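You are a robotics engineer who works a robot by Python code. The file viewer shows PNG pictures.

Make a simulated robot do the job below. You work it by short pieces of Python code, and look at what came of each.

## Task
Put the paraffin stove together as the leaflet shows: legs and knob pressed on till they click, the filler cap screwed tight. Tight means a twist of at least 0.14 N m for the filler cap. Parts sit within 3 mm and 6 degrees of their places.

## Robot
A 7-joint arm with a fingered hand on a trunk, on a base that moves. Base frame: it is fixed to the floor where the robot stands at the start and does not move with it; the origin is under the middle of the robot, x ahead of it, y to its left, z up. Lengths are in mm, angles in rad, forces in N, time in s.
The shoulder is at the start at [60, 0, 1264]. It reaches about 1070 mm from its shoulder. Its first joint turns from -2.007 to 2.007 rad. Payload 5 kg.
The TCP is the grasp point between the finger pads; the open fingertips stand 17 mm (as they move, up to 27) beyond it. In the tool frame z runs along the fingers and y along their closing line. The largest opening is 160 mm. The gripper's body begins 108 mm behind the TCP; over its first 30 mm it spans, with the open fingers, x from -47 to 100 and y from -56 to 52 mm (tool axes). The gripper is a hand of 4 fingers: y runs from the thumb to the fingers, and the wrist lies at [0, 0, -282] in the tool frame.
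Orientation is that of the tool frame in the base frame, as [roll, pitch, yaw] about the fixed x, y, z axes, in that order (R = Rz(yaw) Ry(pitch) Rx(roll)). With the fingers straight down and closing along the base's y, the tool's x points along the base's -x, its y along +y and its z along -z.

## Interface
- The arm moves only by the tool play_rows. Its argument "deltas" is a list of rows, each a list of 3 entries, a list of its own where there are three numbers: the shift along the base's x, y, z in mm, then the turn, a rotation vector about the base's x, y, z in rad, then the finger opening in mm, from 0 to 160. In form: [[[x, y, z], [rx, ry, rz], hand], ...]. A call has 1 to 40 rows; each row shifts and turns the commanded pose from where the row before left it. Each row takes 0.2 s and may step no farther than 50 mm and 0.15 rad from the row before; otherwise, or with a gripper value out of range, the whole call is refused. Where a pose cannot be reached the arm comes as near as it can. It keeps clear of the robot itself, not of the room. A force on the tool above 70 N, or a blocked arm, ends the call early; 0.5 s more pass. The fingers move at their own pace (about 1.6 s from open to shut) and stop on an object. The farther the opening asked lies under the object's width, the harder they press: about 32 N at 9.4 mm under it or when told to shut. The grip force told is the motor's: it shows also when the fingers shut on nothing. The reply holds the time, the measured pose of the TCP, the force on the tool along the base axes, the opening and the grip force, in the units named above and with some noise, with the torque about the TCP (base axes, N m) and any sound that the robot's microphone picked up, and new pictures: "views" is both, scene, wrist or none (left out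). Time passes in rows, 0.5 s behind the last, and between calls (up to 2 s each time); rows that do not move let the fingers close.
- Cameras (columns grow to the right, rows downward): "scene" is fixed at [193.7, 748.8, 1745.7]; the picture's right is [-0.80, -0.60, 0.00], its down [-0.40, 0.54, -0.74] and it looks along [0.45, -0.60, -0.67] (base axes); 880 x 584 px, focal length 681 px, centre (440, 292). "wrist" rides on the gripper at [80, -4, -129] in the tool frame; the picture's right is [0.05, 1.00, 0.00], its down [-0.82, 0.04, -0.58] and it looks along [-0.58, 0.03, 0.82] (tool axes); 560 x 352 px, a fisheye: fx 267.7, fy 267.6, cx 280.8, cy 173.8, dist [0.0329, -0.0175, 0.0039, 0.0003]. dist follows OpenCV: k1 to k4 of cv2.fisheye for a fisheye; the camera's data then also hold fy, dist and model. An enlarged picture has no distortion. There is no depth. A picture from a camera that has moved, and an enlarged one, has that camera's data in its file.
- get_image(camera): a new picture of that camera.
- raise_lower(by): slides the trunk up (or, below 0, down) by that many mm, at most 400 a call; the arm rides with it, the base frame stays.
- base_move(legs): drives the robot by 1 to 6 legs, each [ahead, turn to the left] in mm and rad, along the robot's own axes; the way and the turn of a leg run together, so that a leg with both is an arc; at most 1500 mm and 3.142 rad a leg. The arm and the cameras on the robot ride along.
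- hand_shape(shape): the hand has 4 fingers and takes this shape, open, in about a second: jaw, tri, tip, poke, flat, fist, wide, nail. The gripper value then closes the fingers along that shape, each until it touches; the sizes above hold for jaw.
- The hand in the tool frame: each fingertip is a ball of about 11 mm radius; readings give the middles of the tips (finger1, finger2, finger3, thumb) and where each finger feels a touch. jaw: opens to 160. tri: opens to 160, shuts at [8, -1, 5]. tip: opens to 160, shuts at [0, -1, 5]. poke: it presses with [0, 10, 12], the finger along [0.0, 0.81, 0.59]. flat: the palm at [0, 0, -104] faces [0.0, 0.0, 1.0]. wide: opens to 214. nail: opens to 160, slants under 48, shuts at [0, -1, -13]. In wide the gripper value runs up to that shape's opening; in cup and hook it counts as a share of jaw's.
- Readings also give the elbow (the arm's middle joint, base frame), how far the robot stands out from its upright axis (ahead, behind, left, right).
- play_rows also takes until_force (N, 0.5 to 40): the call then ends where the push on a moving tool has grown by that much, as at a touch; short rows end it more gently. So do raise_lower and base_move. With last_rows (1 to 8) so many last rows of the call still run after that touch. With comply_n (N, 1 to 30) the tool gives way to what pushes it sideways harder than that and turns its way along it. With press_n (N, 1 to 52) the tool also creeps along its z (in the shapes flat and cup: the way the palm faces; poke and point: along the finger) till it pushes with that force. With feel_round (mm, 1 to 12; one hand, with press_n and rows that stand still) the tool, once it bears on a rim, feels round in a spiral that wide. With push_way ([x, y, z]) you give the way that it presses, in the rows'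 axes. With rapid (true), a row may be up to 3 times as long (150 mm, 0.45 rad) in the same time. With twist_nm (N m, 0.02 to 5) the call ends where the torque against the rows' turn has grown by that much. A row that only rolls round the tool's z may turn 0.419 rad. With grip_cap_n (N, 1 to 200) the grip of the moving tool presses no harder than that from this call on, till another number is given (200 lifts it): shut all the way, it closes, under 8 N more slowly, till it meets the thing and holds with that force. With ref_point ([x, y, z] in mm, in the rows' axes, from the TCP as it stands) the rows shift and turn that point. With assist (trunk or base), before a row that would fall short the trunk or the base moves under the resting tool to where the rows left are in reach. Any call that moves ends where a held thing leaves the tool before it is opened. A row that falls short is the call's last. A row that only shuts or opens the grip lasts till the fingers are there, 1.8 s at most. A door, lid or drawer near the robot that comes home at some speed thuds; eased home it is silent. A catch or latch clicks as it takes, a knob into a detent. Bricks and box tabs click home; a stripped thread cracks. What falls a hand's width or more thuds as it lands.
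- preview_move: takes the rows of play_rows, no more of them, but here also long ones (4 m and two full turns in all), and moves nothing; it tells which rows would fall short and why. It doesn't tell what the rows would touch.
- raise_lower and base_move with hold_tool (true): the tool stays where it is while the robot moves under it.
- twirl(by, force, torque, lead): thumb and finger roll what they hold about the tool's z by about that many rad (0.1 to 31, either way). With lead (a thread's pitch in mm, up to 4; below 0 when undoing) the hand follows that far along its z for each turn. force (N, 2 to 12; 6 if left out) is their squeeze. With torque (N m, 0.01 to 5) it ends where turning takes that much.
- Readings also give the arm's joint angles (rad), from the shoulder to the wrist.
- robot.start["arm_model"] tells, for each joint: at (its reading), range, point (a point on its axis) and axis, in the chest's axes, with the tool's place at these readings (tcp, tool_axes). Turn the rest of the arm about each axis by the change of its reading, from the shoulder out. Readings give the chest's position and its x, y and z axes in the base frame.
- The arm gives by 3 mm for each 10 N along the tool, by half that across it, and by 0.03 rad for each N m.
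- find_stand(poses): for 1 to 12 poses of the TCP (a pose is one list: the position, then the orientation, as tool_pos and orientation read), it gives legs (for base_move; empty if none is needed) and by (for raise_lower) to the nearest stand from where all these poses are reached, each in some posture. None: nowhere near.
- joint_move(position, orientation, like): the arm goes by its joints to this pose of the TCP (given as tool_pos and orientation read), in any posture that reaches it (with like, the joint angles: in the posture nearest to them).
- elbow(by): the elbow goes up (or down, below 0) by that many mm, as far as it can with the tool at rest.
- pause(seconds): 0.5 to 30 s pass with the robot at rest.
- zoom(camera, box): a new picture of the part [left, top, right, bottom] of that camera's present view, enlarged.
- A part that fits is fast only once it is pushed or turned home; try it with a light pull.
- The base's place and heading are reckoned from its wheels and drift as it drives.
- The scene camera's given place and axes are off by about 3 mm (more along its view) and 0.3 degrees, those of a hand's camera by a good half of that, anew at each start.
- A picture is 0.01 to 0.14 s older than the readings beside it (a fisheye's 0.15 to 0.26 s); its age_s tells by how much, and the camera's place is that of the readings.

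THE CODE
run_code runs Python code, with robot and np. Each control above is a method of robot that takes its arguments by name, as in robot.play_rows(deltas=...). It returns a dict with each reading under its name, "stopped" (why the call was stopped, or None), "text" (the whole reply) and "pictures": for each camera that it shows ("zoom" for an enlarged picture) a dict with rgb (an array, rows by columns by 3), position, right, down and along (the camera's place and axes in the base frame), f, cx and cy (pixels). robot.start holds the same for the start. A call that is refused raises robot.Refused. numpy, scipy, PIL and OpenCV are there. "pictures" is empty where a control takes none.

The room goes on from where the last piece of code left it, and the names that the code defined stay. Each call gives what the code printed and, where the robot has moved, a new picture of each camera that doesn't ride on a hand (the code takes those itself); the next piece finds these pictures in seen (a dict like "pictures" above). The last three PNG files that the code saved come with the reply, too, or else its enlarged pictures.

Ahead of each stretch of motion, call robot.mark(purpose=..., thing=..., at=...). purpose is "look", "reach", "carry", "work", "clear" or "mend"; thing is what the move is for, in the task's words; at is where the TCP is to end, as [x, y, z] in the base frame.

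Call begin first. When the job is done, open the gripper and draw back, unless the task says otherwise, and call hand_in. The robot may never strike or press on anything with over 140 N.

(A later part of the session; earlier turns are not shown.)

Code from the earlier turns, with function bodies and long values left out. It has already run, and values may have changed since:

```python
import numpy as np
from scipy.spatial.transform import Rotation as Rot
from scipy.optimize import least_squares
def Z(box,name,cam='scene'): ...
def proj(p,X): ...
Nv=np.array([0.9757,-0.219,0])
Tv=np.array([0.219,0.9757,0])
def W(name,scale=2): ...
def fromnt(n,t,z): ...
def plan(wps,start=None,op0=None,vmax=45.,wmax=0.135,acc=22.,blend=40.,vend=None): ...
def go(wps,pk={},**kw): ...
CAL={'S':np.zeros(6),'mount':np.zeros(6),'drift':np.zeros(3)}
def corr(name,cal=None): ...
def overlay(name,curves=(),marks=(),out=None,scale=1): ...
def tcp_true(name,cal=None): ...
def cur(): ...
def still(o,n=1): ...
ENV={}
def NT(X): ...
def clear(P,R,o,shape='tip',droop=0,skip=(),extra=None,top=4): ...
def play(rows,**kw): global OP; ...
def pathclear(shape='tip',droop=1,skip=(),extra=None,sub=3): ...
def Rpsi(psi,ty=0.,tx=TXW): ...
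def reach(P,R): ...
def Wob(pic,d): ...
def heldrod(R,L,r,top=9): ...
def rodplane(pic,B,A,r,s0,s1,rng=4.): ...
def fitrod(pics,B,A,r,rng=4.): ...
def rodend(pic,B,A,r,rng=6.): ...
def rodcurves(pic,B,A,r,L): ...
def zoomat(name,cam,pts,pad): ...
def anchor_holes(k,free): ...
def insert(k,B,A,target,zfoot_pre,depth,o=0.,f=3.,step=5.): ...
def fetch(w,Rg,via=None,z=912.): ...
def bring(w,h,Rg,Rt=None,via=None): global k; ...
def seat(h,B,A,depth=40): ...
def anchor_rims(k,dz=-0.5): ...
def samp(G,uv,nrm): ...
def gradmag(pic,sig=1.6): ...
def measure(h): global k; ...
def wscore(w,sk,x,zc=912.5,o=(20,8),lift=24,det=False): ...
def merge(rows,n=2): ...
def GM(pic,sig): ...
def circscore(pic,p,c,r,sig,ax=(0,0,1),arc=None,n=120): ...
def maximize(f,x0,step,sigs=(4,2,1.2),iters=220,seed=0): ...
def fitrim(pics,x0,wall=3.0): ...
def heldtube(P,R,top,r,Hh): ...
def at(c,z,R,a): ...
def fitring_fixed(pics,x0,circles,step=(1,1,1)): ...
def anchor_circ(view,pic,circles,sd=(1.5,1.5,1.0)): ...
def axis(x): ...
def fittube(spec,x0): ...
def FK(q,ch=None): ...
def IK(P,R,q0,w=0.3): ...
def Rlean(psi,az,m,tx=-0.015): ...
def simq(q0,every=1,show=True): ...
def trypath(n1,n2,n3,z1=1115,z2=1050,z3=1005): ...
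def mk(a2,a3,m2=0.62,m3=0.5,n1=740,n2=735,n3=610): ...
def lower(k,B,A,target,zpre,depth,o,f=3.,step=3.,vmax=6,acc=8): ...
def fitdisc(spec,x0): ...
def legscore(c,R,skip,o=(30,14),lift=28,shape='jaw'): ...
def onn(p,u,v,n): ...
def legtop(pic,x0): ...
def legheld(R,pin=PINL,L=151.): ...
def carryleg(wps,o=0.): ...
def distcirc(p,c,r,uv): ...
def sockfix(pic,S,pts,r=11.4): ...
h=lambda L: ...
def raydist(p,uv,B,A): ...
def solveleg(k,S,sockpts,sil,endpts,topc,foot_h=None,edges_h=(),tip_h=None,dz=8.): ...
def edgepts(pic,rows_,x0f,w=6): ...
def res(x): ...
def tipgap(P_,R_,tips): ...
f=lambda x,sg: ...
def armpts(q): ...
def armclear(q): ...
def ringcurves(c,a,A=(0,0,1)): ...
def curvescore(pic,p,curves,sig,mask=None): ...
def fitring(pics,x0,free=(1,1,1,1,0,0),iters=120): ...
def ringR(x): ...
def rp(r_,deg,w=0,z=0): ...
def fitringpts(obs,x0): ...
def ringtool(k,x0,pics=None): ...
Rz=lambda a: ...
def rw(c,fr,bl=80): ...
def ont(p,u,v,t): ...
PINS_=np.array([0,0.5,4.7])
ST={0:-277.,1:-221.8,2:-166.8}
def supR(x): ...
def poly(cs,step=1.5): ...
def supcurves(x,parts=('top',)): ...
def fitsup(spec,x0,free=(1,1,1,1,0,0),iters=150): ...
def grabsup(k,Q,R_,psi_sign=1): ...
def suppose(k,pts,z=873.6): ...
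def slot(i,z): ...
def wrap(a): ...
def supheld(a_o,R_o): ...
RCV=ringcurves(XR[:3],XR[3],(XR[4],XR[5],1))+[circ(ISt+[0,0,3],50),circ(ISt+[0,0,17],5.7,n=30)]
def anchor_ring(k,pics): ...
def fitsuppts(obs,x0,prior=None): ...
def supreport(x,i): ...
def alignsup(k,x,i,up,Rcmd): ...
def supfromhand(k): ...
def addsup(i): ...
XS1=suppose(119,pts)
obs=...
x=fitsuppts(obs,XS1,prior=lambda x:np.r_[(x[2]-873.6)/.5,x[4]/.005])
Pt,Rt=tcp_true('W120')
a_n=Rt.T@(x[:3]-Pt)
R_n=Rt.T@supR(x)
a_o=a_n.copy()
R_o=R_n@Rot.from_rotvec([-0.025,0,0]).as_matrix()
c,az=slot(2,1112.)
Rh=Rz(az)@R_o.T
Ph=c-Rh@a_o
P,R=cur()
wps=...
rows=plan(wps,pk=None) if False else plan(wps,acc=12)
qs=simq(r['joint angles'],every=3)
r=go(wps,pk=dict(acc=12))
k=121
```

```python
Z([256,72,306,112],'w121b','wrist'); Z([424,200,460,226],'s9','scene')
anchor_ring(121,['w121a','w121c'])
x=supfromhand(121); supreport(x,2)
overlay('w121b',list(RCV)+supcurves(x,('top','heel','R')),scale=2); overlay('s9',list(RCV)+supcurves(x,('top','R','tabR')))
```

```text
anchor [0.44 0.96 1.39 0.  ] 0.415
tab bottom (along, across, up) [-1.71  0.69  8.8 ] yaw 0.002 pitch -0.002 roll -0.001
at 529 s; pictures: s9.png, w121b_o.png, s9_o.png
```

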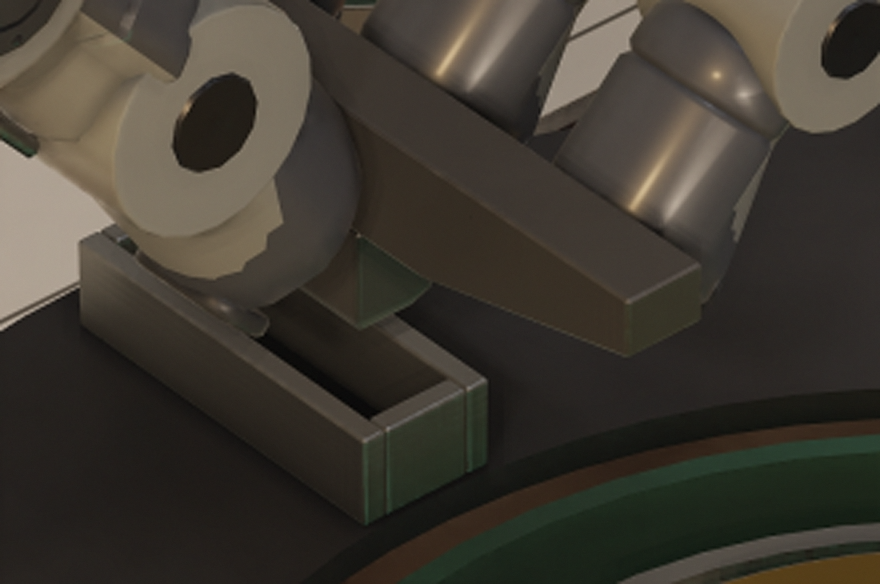

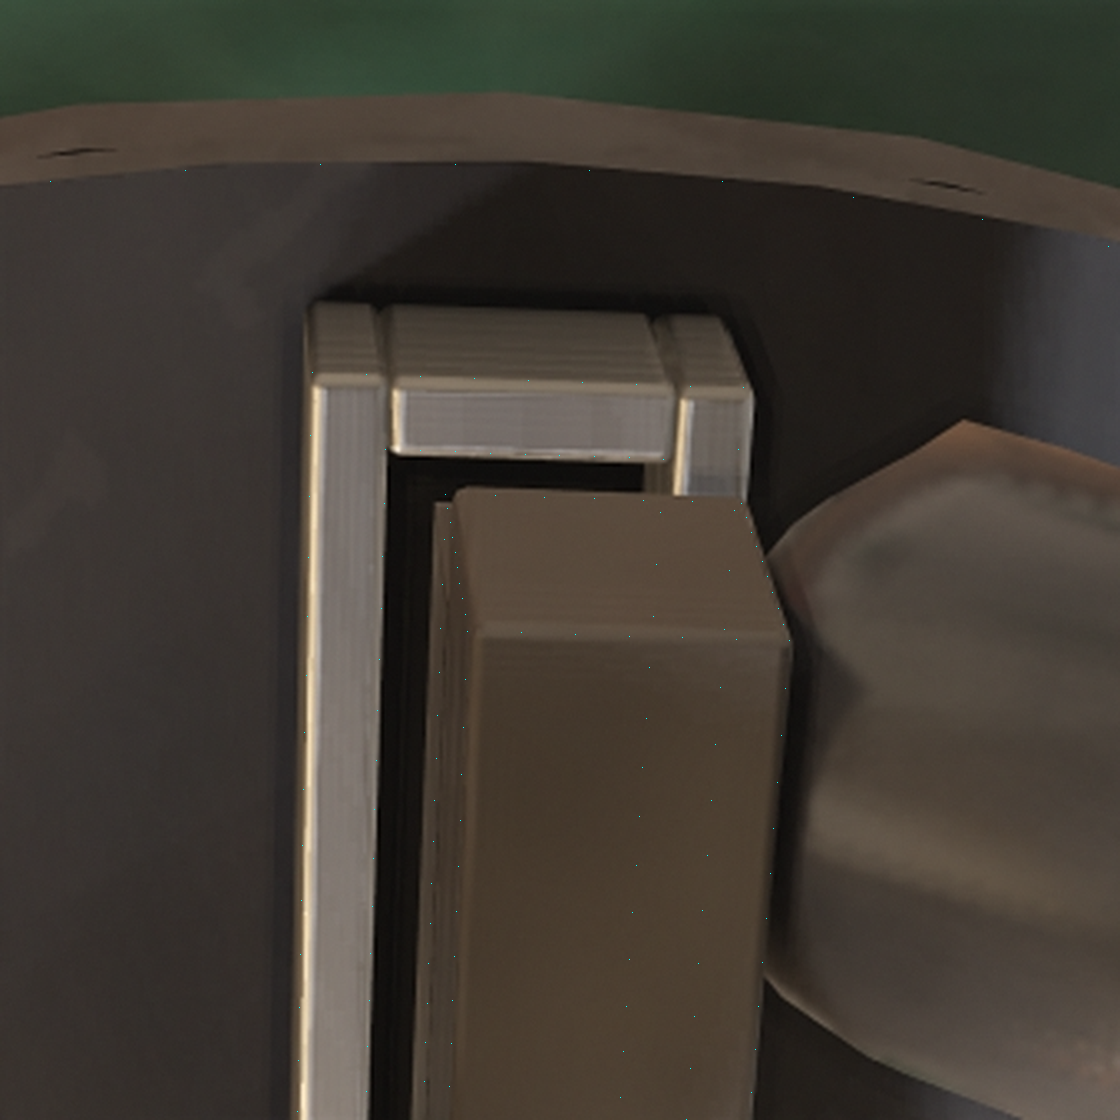

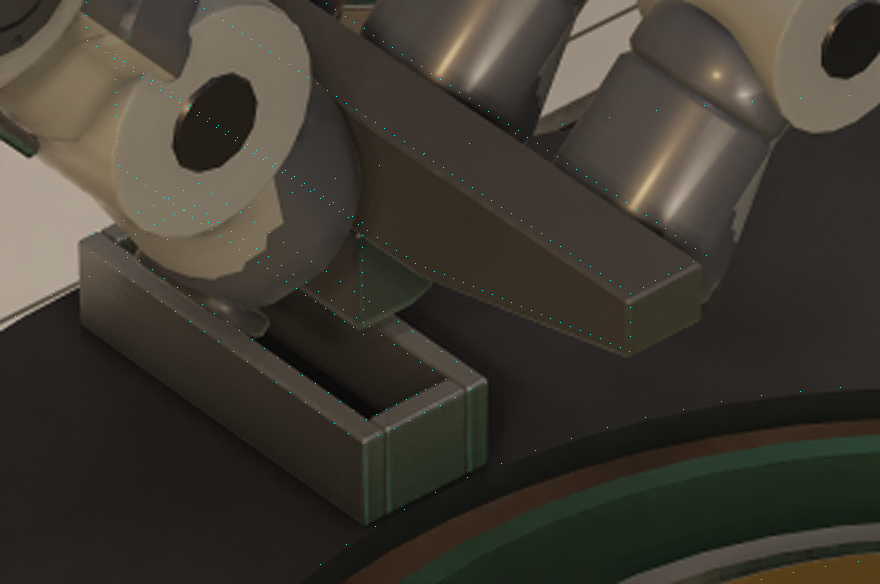

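```python
def jointfit(k,i,sobs,bobs,x0,extra=None):
    v='w%d'%k; c,az=slot(i,1077.)
    def res(y):
        cal=dict(CAL); cal[v]=np.r_[y[6:9],0,0,y[9]]; x=y[:6]; cb=c+np.r_[y[10:12],0]
        o=[(proj(corr(p_,cal),x[:3]+supR(x)@np.array(X,float))[0]-np.array(uv))/sg for p_,uv,X,sg in sobs]
        o+=[(proj(corr(p_,cal),cb+Rz(az)@np.array(X,float))[0]-np.array(uv))/sg for p_,uv,X,sg in bobs]
        o.append((y[6:10]-CAL[v][[0,1,2,5]])/[1,1,1,.002]); o.append(y[10:12]/.3)
        return np.concatenate(o)
    s=least_squares(res,np.r_[x0,CAL[v][[0,1,2,5]],0,0],x_scale=[1,1,1,.01,.01,.01,1,1,1,.01,1,1]); y=s.x; print(s.fun.round(1)); print('cal',y[6:].round(3))
    CAL[v]=np.r_[y[6:9]-np.r_[y[10:12],0],0,0,y[9]]; x=y[:6].copy(); x[:2]-=y[10:12]; supreport(x,i); return x
h=lambda u,v:((u+.5)/2-.5,(v+.5)/2-.5)
sobs=[('w121b',h(476,634),(-24,-5,0),2),('w121b',h(794,640),(-24,5,0),2),('w121b',h(454,489),(-24,-5,-14),2),('w121b',h(743,495),(-24,5,-14),2),('w121b',h(435,503),(-20,-4.5,-28),4),
 ('w121a',(252.5,524),(62,-5,0),1),('w121a',(293.5,524),(62,5,0),1),
 ('s9',(627,304),(62,-5,0),2),('s9',(700,263),(62,5,0),2),('s9',(627,357),(62,-5,-7),3),('s9',(361,329),(20,-4.5,-28),3)]
bobs=[('w121b',h(310,377),(-23.5,-8.4,0),2),('w121b',h(755,392),(-23.5,8.4,0),2),('w121b',h(388,457),(-20.5,-5.4,0),2),('w121b',h(675,463),(-20.5,5.4,0),2),('w121b',h(306,302),(-23.5,-8.4,-10),3),('w121b',h(723,316),(-23.5,8.4,-10),3),
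 ('s9',(363,439),(23.5,-8.4,0),2),('s9',(488,379),(23.5,8.4,0),2),('s9',(80,241),(-23.5,-8.4,0),2)]
x=jointfit(121,2,sobs,bobs,x)
```

```text
[-1.  -0.4  0.7  0.7 -1.1  0.   1.3  1.1  0.6 -2.9 -1.  -0.2  0.  -0.7  0.  -1.7  1.3 -0.2 -0.4  0.3 -0.5  2.1  1.  -0.6 -0.4 -0.6  0.6  0.1 -1.2
  0.9  0.4  0.4  0.6  0.5  0.3  1.4 -0.4  0.2 -1.3 -0.  -0.1 -0.3 -1.2 -0.9  0.1 -1.3]
cal [ 0.39  0.68  0.14  0.    0.02 -0.39]
tab bottom (along, across, up) [-2.25  0.5   8.46] yaw -0.002 pitch 0.010 roll -0.000
at 529 s; pictures: none, as the robot has not moved
```

```python
x2=x.copy(); c,az=slot(2,1077.); x2[4]=0.004; x2[5]=0; x2[3]=az
x2[:3]=c+Rz(az)@[-2.05,0.55,8.5]-supR(x2)@[0,0,-28]; supreport(x2,2)
r,a_o,R_o=alignsup(121,x2,2,1.5,cur()[1])
k=122; CAL['w%d'%k]=CAL['w121'].copy(); W('W%d'%k); Z([190,50,370,230],'w%da'%k,'wrist'); Z([140,120,420,330],'w%dc'%k,'wrist'); Z([256,72,306,112],'w122b','wrist'); Z([424,200,460,226],'s10','scene')
x=supfromhand(122); supreport(x,2)
overlay('w122b',list(RCV)+supcurves(x,('top','heel','R')),scale=2); overlay('s10',list(RCV)+supcurves(x,('top','R','tabR')))
```

```text
tab bottom (along, across, up) [-2.05  0.55  8.5 ] yaw 0.000 pitch 0.004 roll 0.000
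time_s: 530.1 | tool_pos: [751.4, 7.8, 1103.6] | orientation: [3.07, -0.004, -0.221] | contact_force: [-0.3, 0.4, -0.2] | moment: [0.0, -0.02, -0.03] | grip_width: 5.8 | finger_force: 11.6 | fingertips: [[29.4, 13.3, 6.8], [0.7, 12.0, 5.5], [-29.5, 12.0, 6.1], [-0.3, -15.8, 3.7]] | touch: [[29.3, 3.6, 6.4], [-0.5, 4.1, 6.0], [-30.0, 3.7, 6.1], [0.1, -5.8, 4.1]] | joint angles: [0.211, 0.496, 0.908, 1.948, -0.862, 1.152, 2.101] | joints allow a turn about the tool's z of: [1.047, -5.236]
   meas-cmd [-2.4  -2.2   0.03] [0.001, -0.003, 0.002]
tab bottom (along, across, up) [ 1.97 -0.34  2.3 ] yaw 0.002 pitch 0.002 roll -0.002
at 530 s; pictures: scene, s10.png, w122b_o.png, s10_o.png
```

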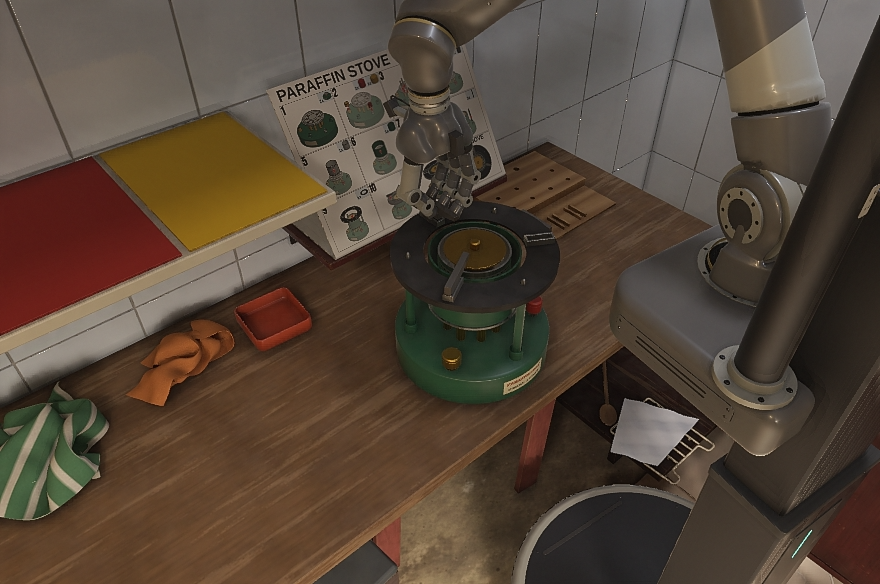

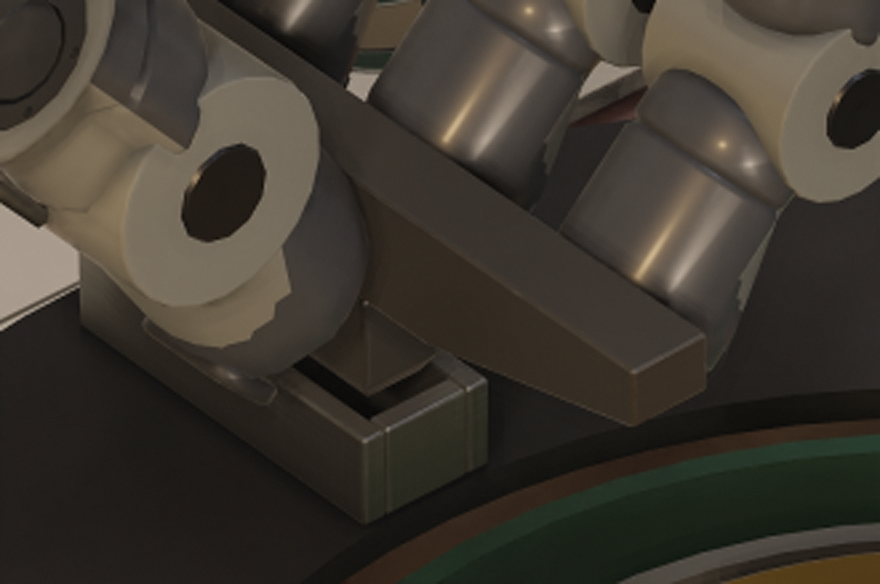

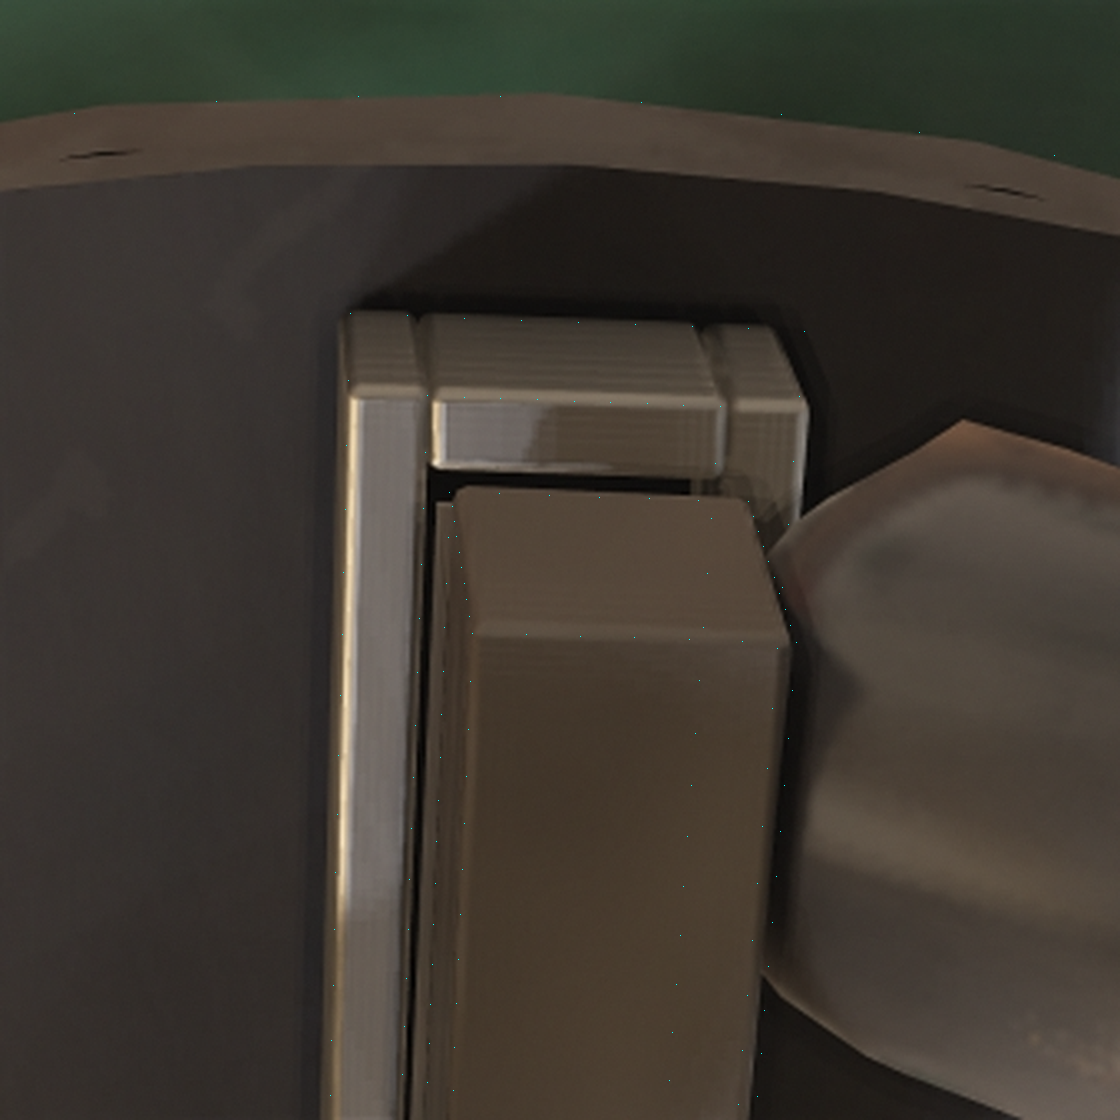

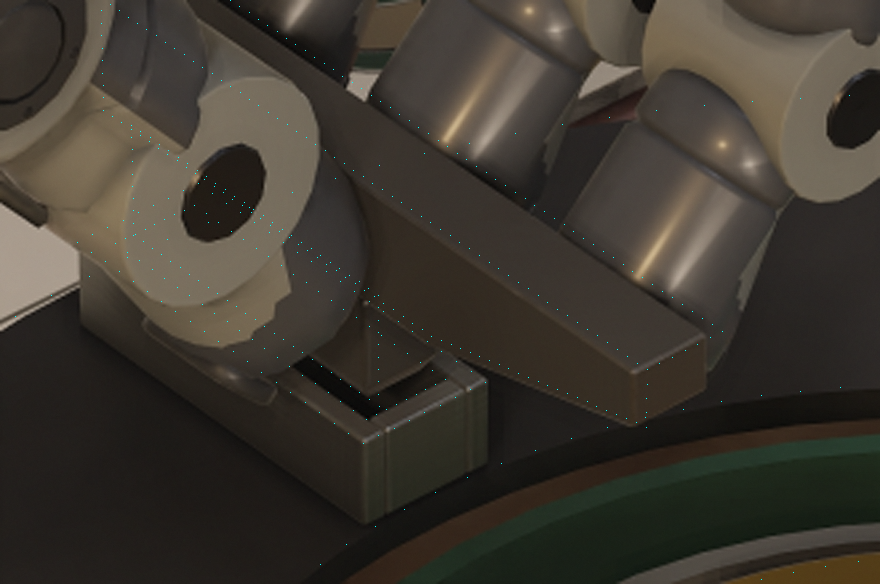

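```python
sobs=[('w122b',h(475,633),(-24,-5,0),2),('w122b',h(793,640),(-24,5,0),2),('w122b',h(454,488),(-24,-5,-14),2),('w122b',h(743,495),(-24,5,-14),2),
 ('w122a',(252.5,524),(62,-5,0),1),('w122a',(293.5,524),(62,5,0),1),
 ('s10',(632,375),(62,-5,0),2),('s10',(706,334),(62,5,0),2),('s10',(632,427),(62,-5,-7),3),('s10',(368,397),(19.5,-4.8,-28),4)]
bobs=[('w122b',h(346,387),(-23.5,-8.4,0),2),('w122b',h(809,402),(-23.5,8.4,0),2),('w122b',h(427,468),(-20.5,-5.4,0),2),('w122b',h(723,476),(-20.5,5.4,0),2),('w122b',h(339,311),(-23.5,-8.4,-10),3),('w122b',h(776,326),(-23.5,8.4,-10),3),
 ('s10',(363,439),(23.5,-8.4,0),2),('s10',(488,379),(23.5,8.4,0),2)]
CAL['w122'][:3]+=[2,0,0]
x=jointfit(122,2,sobs,bobs,x)
overlay('w122a',list(RCV)+supcurves(x,('top','heel','R')),scale=2)
Z([262,100,300,150],'w122d','wrist');
```

```text
[-1.3 -0.6  0.5  0.3 -0.6  0.   1.8  0.9 -0.5 -0.4  0.4 -0.6  0.  -1.3  0.6 -0.2 -0.2  0.7 -1.8  1.9  0.5 -0.9 -0.4 -0.5  0.2  0.5 -0.8  1.   0.3
 -0.3  0.2 -0.1  0.3  1.4 -0.4  0.2  0.2 -0.8 -1.3 -0.3  0.1 -1.3]
cal [ 2.6   0.23 -1.18 -0.    0.02 -0.38]
tab bottom (along, across, up) [-0.46 -0.26  0.86] yaw 0.002 pitch 0.007 roll 0.006
at 530 s; pictures: w122a_o.png, w122d.png
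```

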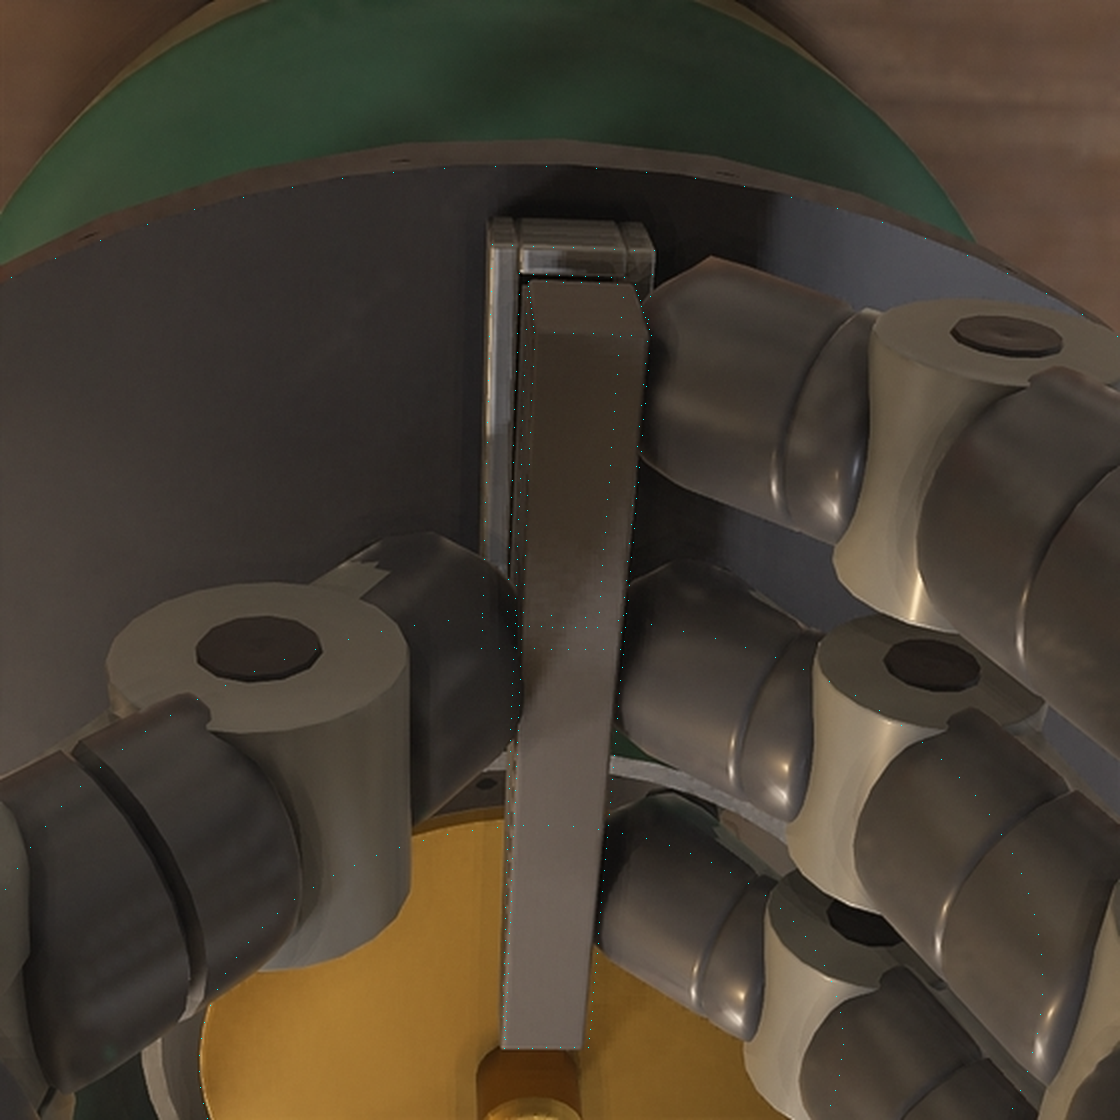

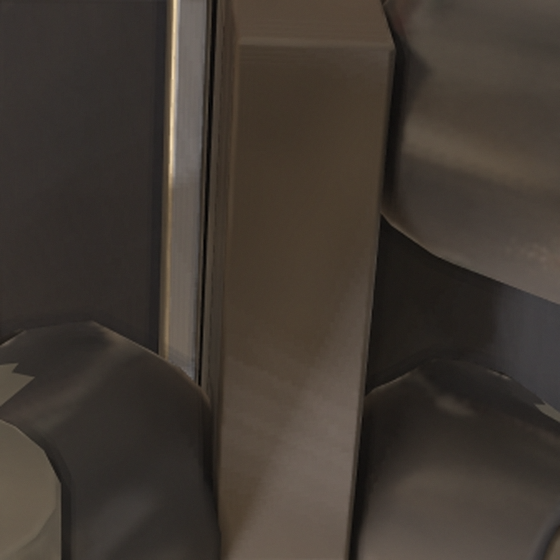

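```python
c,az=slot(2,1077.); P,R=cur()
robot.mark(purpose='work',thing='second pan support, pressed into its slot',at=[float(P[0]),float(P[1]),float(P[2]-12)])
d=Rz(az)@[0.1,0.15,0]
rows=[[list(d+[0,0,-1.0]),[0,0,0],0]]+[[[0,0,-1.9],[0,0,0],0]]*6
r=play(rows,until_force=3)
Z([424,200,460,226],'s11','scene'); k=123; W('W123'); Z([256,72,306,112],'w123b','wrist');
```

```text
time_s: 531.8 | tool_pos: [753.9, 8.0, 1092.3] | orientation: [3.07, -0.004, -0.219] | contact_force: [-0.1, 0.0, 0.9] | moment: [0.01, 0.03, -0.02] | grip_width: 5.8 | finger_force: 12.2 | fingertips: [[29.4, 13.3, 6.8], [0.7, 12.0, 5.5], [-29.5, 12.0, 6.1], [-0.3, -15.8, 3.7]] | touch: [[30.3, 4.2, 6.0], [-0.2, 4.1, 6.3], [-30.1, 3.8, 7.4], [-0.4, -6.0, 4.1]] | joint angles: [0.194, 0.515, 0.89, 1.955, -0.874, 1.126, 2.124] | joints allow a turn about the tool's z of: [1.047, -5.236]
   meas-cmd [ 0.23 -1.88  1.13] [0.001, -0.003, 0.004]
at 532 s; pictures: scene, s11.png, W123.png, w123b.png
```

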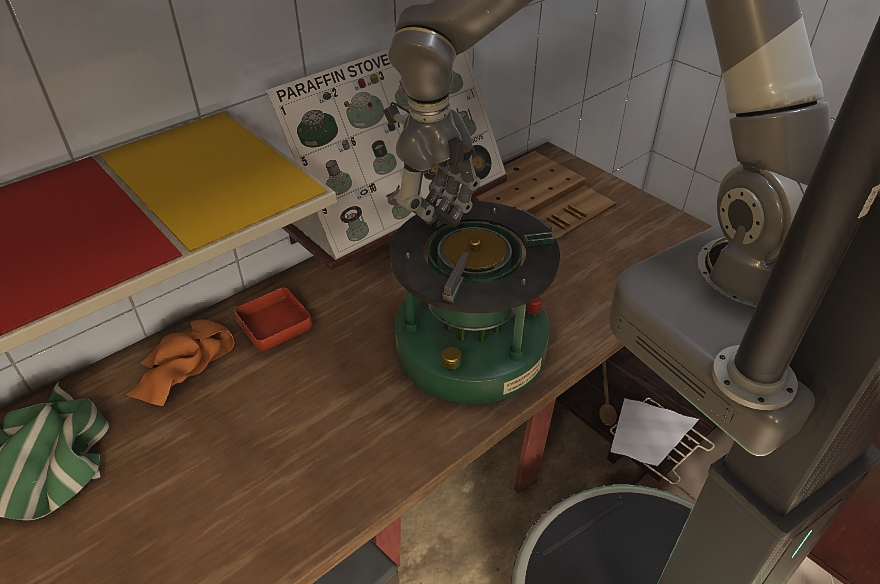

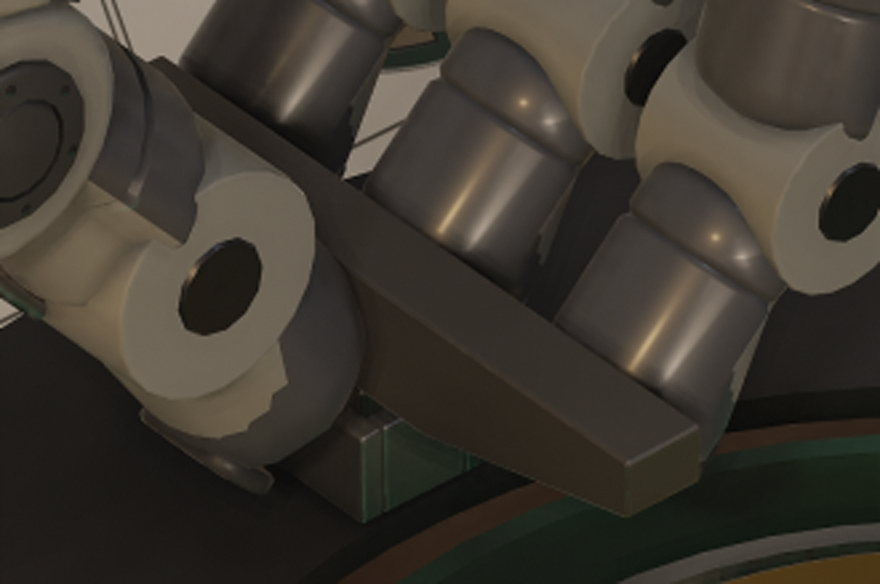

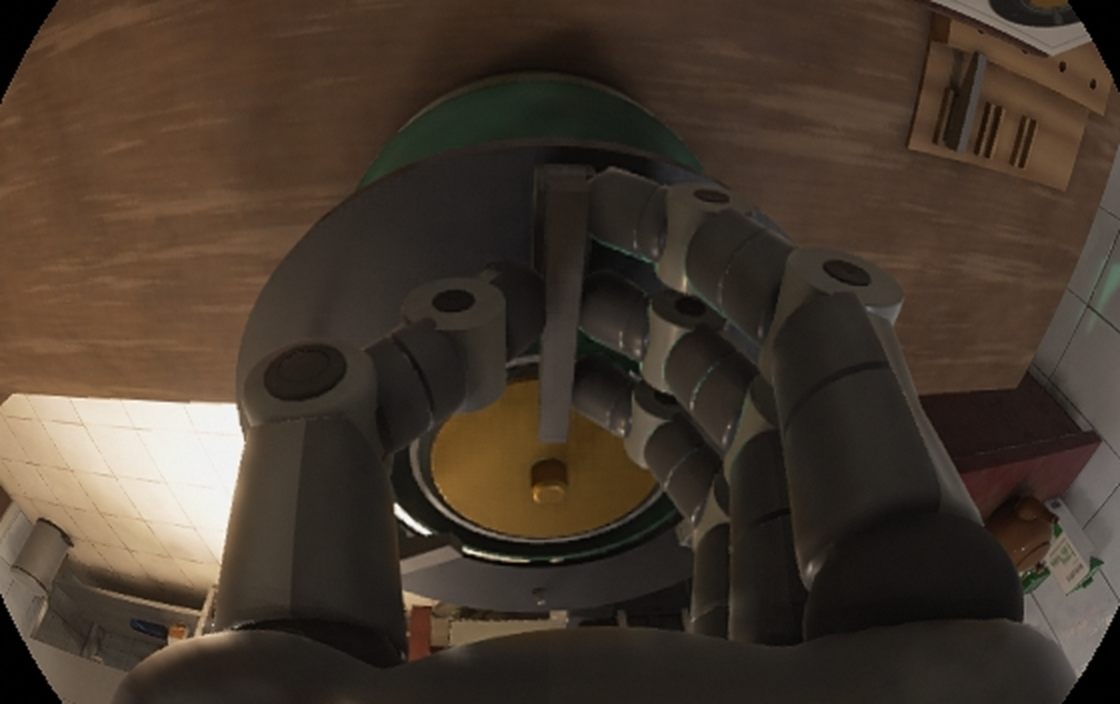

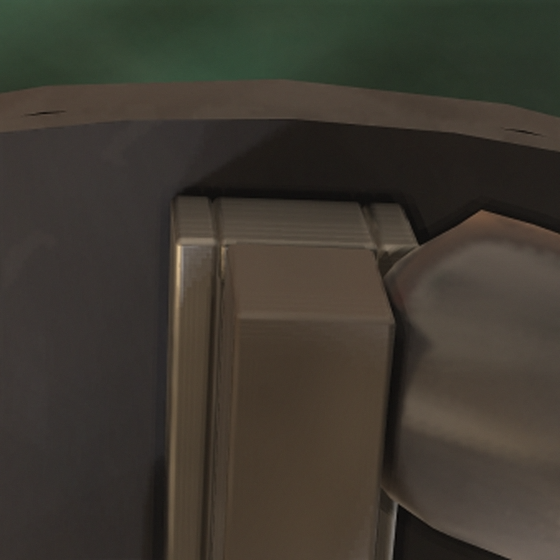

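```python
c,az=slot(2,1095.)
x=fitsuppts([('s11',(626,464),(62,-5,0),1),('s11',(699,423),(62,5,0),1),('s11',(626,517),(62,-5,-7),2)],np.r_[c,az,0,0],prior=lambda x:np.r_[(x[:2]-c[:2])/.3,wrap(x[3]-az)/.005,x[4:]/.003]); supreport(x,2)
addsup(2)
for ty in (0,0.04,0.08,-0.04):
  for tx in (-0.07,-0.11,-0.15,0.0):
    R2=Rpsi(-np.pi/2,ty,tx); G2=fromnt(798,ST[2],867)-R2@PINS_
    print(ty,tx,(R2[:,2]@np.array([Nv[0],Nv[1],0])).round(2),(R2[:,2]@np.array([Tv[0],Tv[1],0])).round(2),clear(G2,R2,24,'jaw',0,skip=('sup2',),top=3),clear(G2+[0,0,32],R2,24,'jaw',0,skip=('sup2',),top=1))
for tx in (-0.07,0.0,0.05,0.1):
    R2=Rpsi(np.pi/2,0,tx); G2=fromnt(798,ST[2],867)-R2@PINS_
    print('heel-side',tx,clear(G2,R2,24,'jaw',0,skip=('sup2',),top=3),clear(G2+[0,0,32],R2,24,'jaw',0,skip=('sup2',),top=1))
```

```text
[-0.6 -1.5  1.5  1.1 -0.6  0.8  1.6  1.1 -0.8 -0.   0.3]
tab bottom (along, across, up) [ -0.39  -0.4  -10.38] yaw -0.004 pitch -0.000 roll 0.001
0 -0.07 -0.0 -0.07 [(2.4, 'shelf', 'palm'), (2.7, 'leaflet', 'palm'), (7.6, 'block', 'f1tip')] [(11.4, 'leaflet', 'cam')]
0 -0.11 -0.0 -0.11 [(1.6, 'leaflet', 'palm'), (2.1, 'shelf', 'palm'), (7.1, 'rail2', 'thtip')] [(5.2, 'leaflet', 'cam')]
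0 -0.15 -0.0 -0.15 [(-0.9, 'leaflet', 'cam'), (0.2, 'shelf', 'cam'), (6.4, 'rail2', 'thtip')] [(-0.9, 'leaflet', 'cam')]
0 0.0 0.0 0.0 [(4.0, 'shelf', 'palm'), (4.3, 'leaflet', 'palm'), (6.6, 'rail2', 'f3tip')] [(20.0, 'leaflet', 'palm')]
0.04 -0.07 0.04 -0.07 [(6.9, 'rail2', 'f3tip'), (7.5, 'shelf', 'palm'), (7.6, 'block', 'f1tip')] [(11.1, 'leaflet', 'cam')]
0.04 -0.11 0.04 -0.11 [(4.8, 'leaflet', 'cam'), (5.3, 'shelf', 'cam'), (7.1, 'rail2', 'thtip')] [(4.8, 'leaflet', 'cam')]
0.04 -0.15 0.04 -0.15 [(-1.4, 'leaflet', 'cam'), (0.2, 'shelf', 'cam'), (6.4, 'rail2', 'thtip')] [(-1.4, 'leaflet', 'cam')]
0.04 0.0 0.04 -0.0 [(5.6, 'rail2', 'f3tip'), (7.5, 'block', 'f1tip'), (8.8, 'lowtray', 'f3tip')] [(22.0, 'leaflet', 'th')]
0.08 -0.07 0.08 -0.07 [(6.0, 'rail2', 'f3tip'), (7.8, 'block', 'f1tip'), (9.1, 'lowtray', 'f3tip')] [(10.9, 'leaflet', 'cam')]
0.08 -0.11 0.08 -0.11 [(4.5, 'leaflet', 'cam'), (6.0, 'shelf', 'cam'), (6.7, 'rail2', 'f3tip')] [(6.1, 'leaflet', 'cam')]
0.08 -0.15 0.08 -0.15 [(-1.9, 'leaflet', 'cam'), (1.1, 'shelf', 'cam'), (6.4, 'rail2', 'thtip')] [(0.6, 'leaflet', 'cam')]
0.08 0.0 0.08 -0.0 [(4.7, 'rail2', 'f3tip'), (7.6, 'block', 'f1tip'), (7.6, 'lowtray', 'f3tip')] [(22.3, 'leaflet', 'cam')]
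-0.04 -0.07 -0.04 -0.07 [(-2.8, 'shelf', 'palm'), (-2.4, 'leaflet', 'palm'), (7.6, 'block', 'f1tip')] [(11.6, 'leaflet', 'cam')]
-0.04 -0.11 -0.04 -0.11 [(-3.4, 'leaflet', 'palm'), (-2.9, 'shelf', 'palm'), (7.1, 'rail2', 'thtip')] [(5.6, 'leaflet', 'cam')]
-0.04 -0.15 -0.04 -0.15 [(-4.5, 'leaflet', 'palm'), (-2.9, 'shelf', 'palm'), (6.4, 'rail2', 'thtip')] [(-0.4, 'leaflet', 'cam')]
-0.04 0.0 -0.04 0.0 [(-0.9, 'shelf', 'palm'), (-0.8, 'leaflet', 'palm'), (6.6, 'rail2', 'f2tip')] [(14.9, 'leaflet', 'palm')]
heel-side -0.07 [(7.1, 'leaflet', 'palm'), (7.6, 'block', 'f3tip'), (7.7, 'rail2', 'f2tip')] [(5.1, 'leaflet', 'f3')]
heel-side 0.0 [(4.3, 'leaflet', 'palm'), (5.8, 'shelf', 'palm'), (6.4, 'rail2', 'f2tip')] [(3.9, 'leaflet', 'f3')]
heel-side 0.05 [(3.1, 'shelf', 'palm'), (3.3, 'leaflet', 'palm'), (5.5, 'rail2', 'f2tip')] [(2.8, 'leaflet', 'f3')]
heel-side 0.1 [(2.2, 'leaflet', 'palm'), (2.2, 'shelf', 'palm'), (4.6, 'rail2', 'f2tip')] [(3.1, 'leaflet', 'f3')]
at 532 s; pictures: none, as the robot has not moved
```

```python
def seg(a,b,n=60): return np.array([fromnt(*q) for q in np.linspace(a,b,n)])
LC=[seg((850,-120,985),(850,0,985)),seg((850,-120,965),(850,0,965)),seg((850,-120,965),(850,-120,985),10),seg((850,-120,985),(950,-120,985)),seg((852,-116,986),(1000,-116,1250)),seg((852,-116,986),(852,0,986)),
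    seg((763,-171.8,873.6),(849,-171.8,873.6)),seg((763,-161.8,873.6),(849,-161.8,873.6))]
Z([470,130,600,240],'s12','scene'); overlay('s12',LC)
CAL['w123']=np.array([0,.8,-.5,0,0,0]); Z([440,0,560,100],'w123e','wrist'); overlay('w123e',LC,scale=2)
Z([470,220,560,320],'w123f','wrist') if False else None
overlay('W119',LC,scale=2)
```

```text
at 532 s; pictures: w123e.png, w123e_o.png, W119_o.png
```

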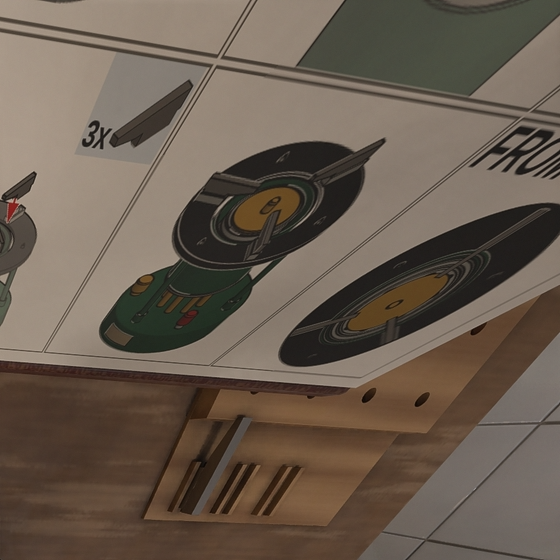

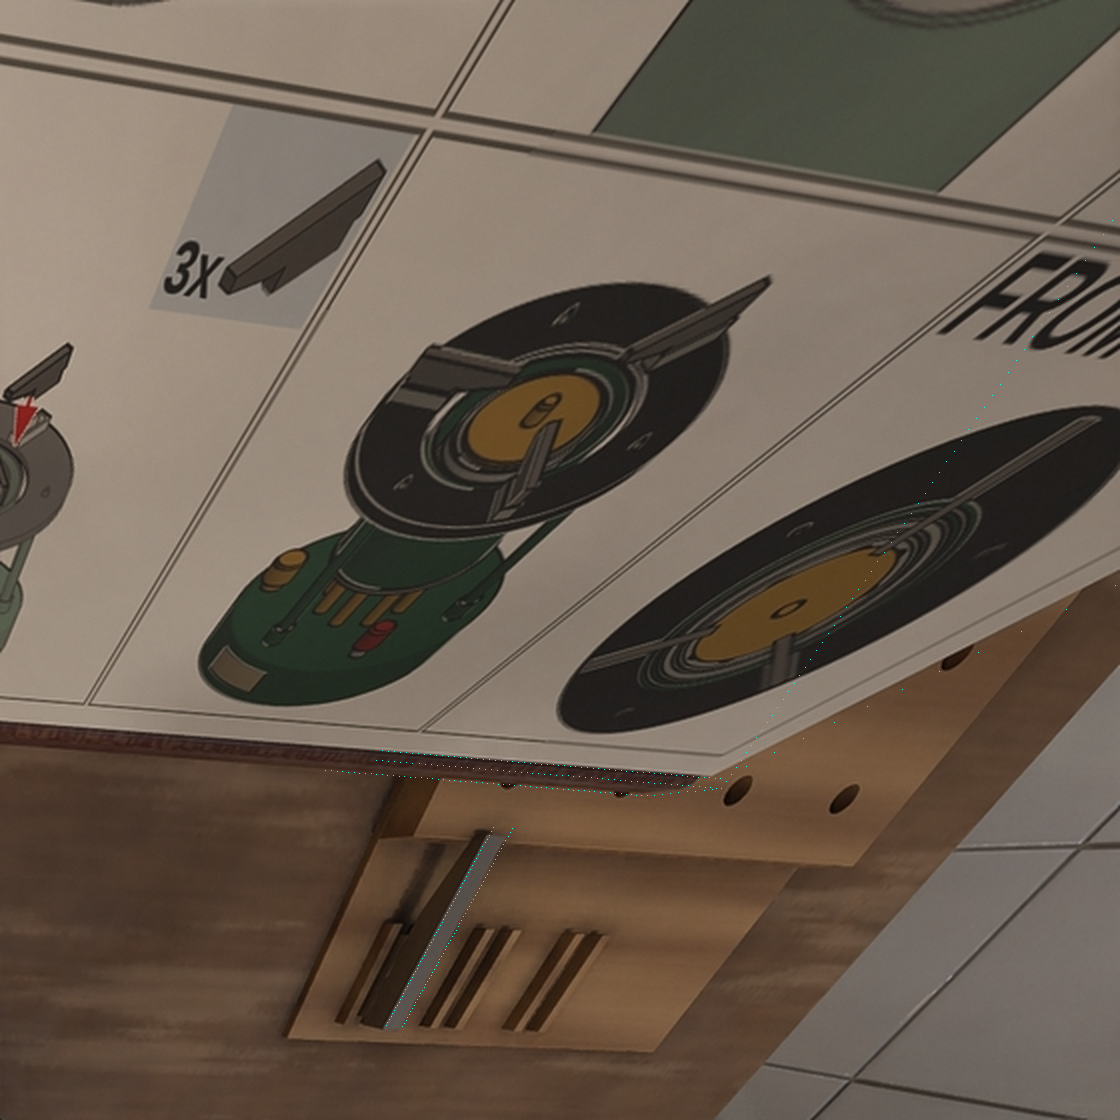

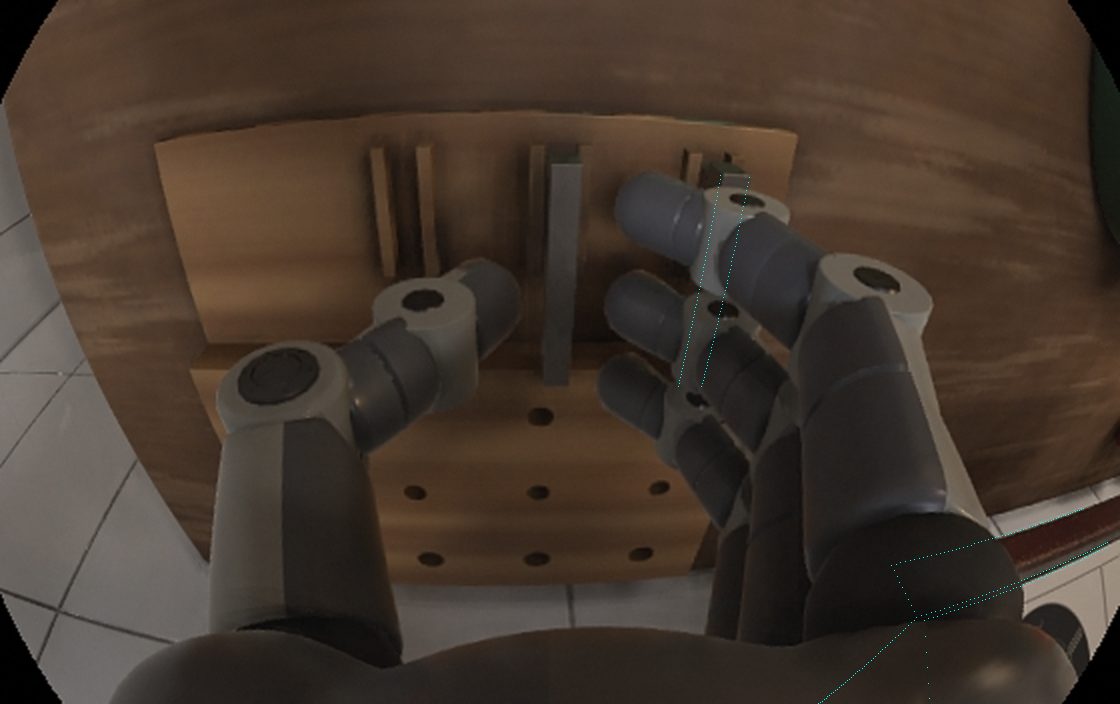

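```python
RS2=Rpsi(-np.pi/2,0.05,-0.06); GS2=fromnt(797.5,ST[2],867)-RS2@PINS_
print(clear(GS2,RS2,24,'jaw',0,skip=('sup2',),top=5))
P,R=cur()
wps=[(P+[0,0,55],R,24,20),(fromnt(735,-70,1150),R,24,70),(fromnt(775,-185,1020),RS2,24,60),(GS2+[0,0,32],RS2,24)]
rows=plan(wps,op0=24,acc=13); print(len(rows)); print(pathclear('jaw',0))
ENV_={k_:v for k_,v in ENV.items()}
print(pathclear('jaw',0,skip=[k_ for k_ in ENV if k_[:2] in('S2','bo')]))
qs=simq(r['joint angles'],every=3); print([armclear(q) for q in qs[::2]])
```

```text
[(6.5, 'rail2', 'f3tip'), (8.1, 'block', 'f1tip'), (9.4, 'shelf', 'palm'), (9.6, 'leaflet', 'palm'), (9.8, 'lowtray', 'f3tip')]
17
[(3.9, 1, 'S2_3', 'thtip'), (4.5, 1, 'S2_0', 'f1tip'), (4.6, 1, 'S2_4', 'thtip'), (12.7, 17, 'leaflet', 'cam'), (18.3, 17, 'sup2', 'f3tip')]
[(9.7, 1, 'ringS', 'thtip'), (12.7, 17, 'leaflet', 'cam'), (13.5, 1, 'casingS', 'f3tip'), (14.8, 1, 'outerS', 'f3tip'), (18.3, 17, 'sup2', 'f3tip')]
3 [0.25, 0.43, 0.94, 1.91, -0.82, 1.24, 2.0] 0.0 514
6 [0.56, 0.33, 0.95, 2.0, -0.72, 1.17, 1.72] 0.0 486
9 [0.76, 0.36, 0.87, 2.01, -0.73, 1.09, 1.5] 0.0 485
12 [0.76, 0.59, 0.72, 1.95, -0.87, 0.89, 1.54] 0.0 502
15 [0.62, 0.82, 0.56, 1.88, -1.0, 0.72, 1.72] 0.0 524
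[(161, 'wshelf'), (200, 'wshelf'), (249, 'wall'), (249, 'wall'), (240, 'leaflet'), (202, 'leaflet'), (154, 'leaflet'), (108, 'leaflet'), (92, 'leaflet')]
at 532 s; pictures: none, as the robot has not moved
```

```python
robot.mark(purpose='clear',thing='second pan support',at=[float(v) for v in P+[0,0,55]])
r=play(still(24,1))
print(r['contact_force'],r['fingertips'])
robot.mark(purpose='reach',thing='third pan support',at=[float(v) for v in GS2])
r=go(wps,pk=dict(acc=13))
k=124; CAL['w%d'%k]=np.array([0,.8,-.5,0,0,0]); W('W%d'%k); Z([190,70,370,250],'w%da'%k,'wrist'); Z([412,192,466,230],'s13','scene');
```

```text
time_s: 532.9 | tool_pos: [754.0, 8.1, 1092.2] | orientation: [3.07, -0.006, -0.221] | contact_force: [0.0, 0.1, 0.1] | mean force: [-0.45, 0.2, 0.34] | moment: [0.01, 0.01, 0.01] | grip_width: 23.2 | finger_force: 0.0 | fingertips: [[29.5, 22.7, 6.0], [0.1, 22.0, 5.0], [-30.1, 21.4, 6.9], [0.3, -24.7, 4.2]] | joint angles: [0.194, 0.515, 0.89, 1.955, -0.874, 1.126, 2.126] | joints allow a turn about the tool's z of: [1.047, -5.236]
   meas-cmd [ 0.33 -1.78  1.03] [0.001, -0.005, 0.002]
[0.0, 0.1, 0.1] [[29.5, 22.7, 6.0], [0.1, 22.0, 5.0], [-30.1, 21.4, 6.9], [0.3, -24.7, 4.2]]
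time_s: 536.8 | tool_pos: [740.2, -338.2, 905.0] | orientation: [3.081, -0.054, -0.217] | contact_force: [0.3, -0.5, 0.0] | moment: [0.01, 0.0, -0.02] | grip_width: 23.4 | finger_force: 0.0 | fingertips: [[29.5, 22.7, 6.0], [-0.7, 23.1, 6.2], [-30.1, 21.4, 6.9], [0.3, -24.7, 4.2]] | joint angles: [0.606, 0.869, 0.548, 1.866, -1.058, 0.691, 1.784] | joints allow a turn about the tool's z of: [2.967, -4.887]
   meas-cmd [-1.33 -1.61  1.34] [-0.001, -0.004, 0.001]
at 537 s; pictures: scene, W124.png, w124a.png, s13.png
```

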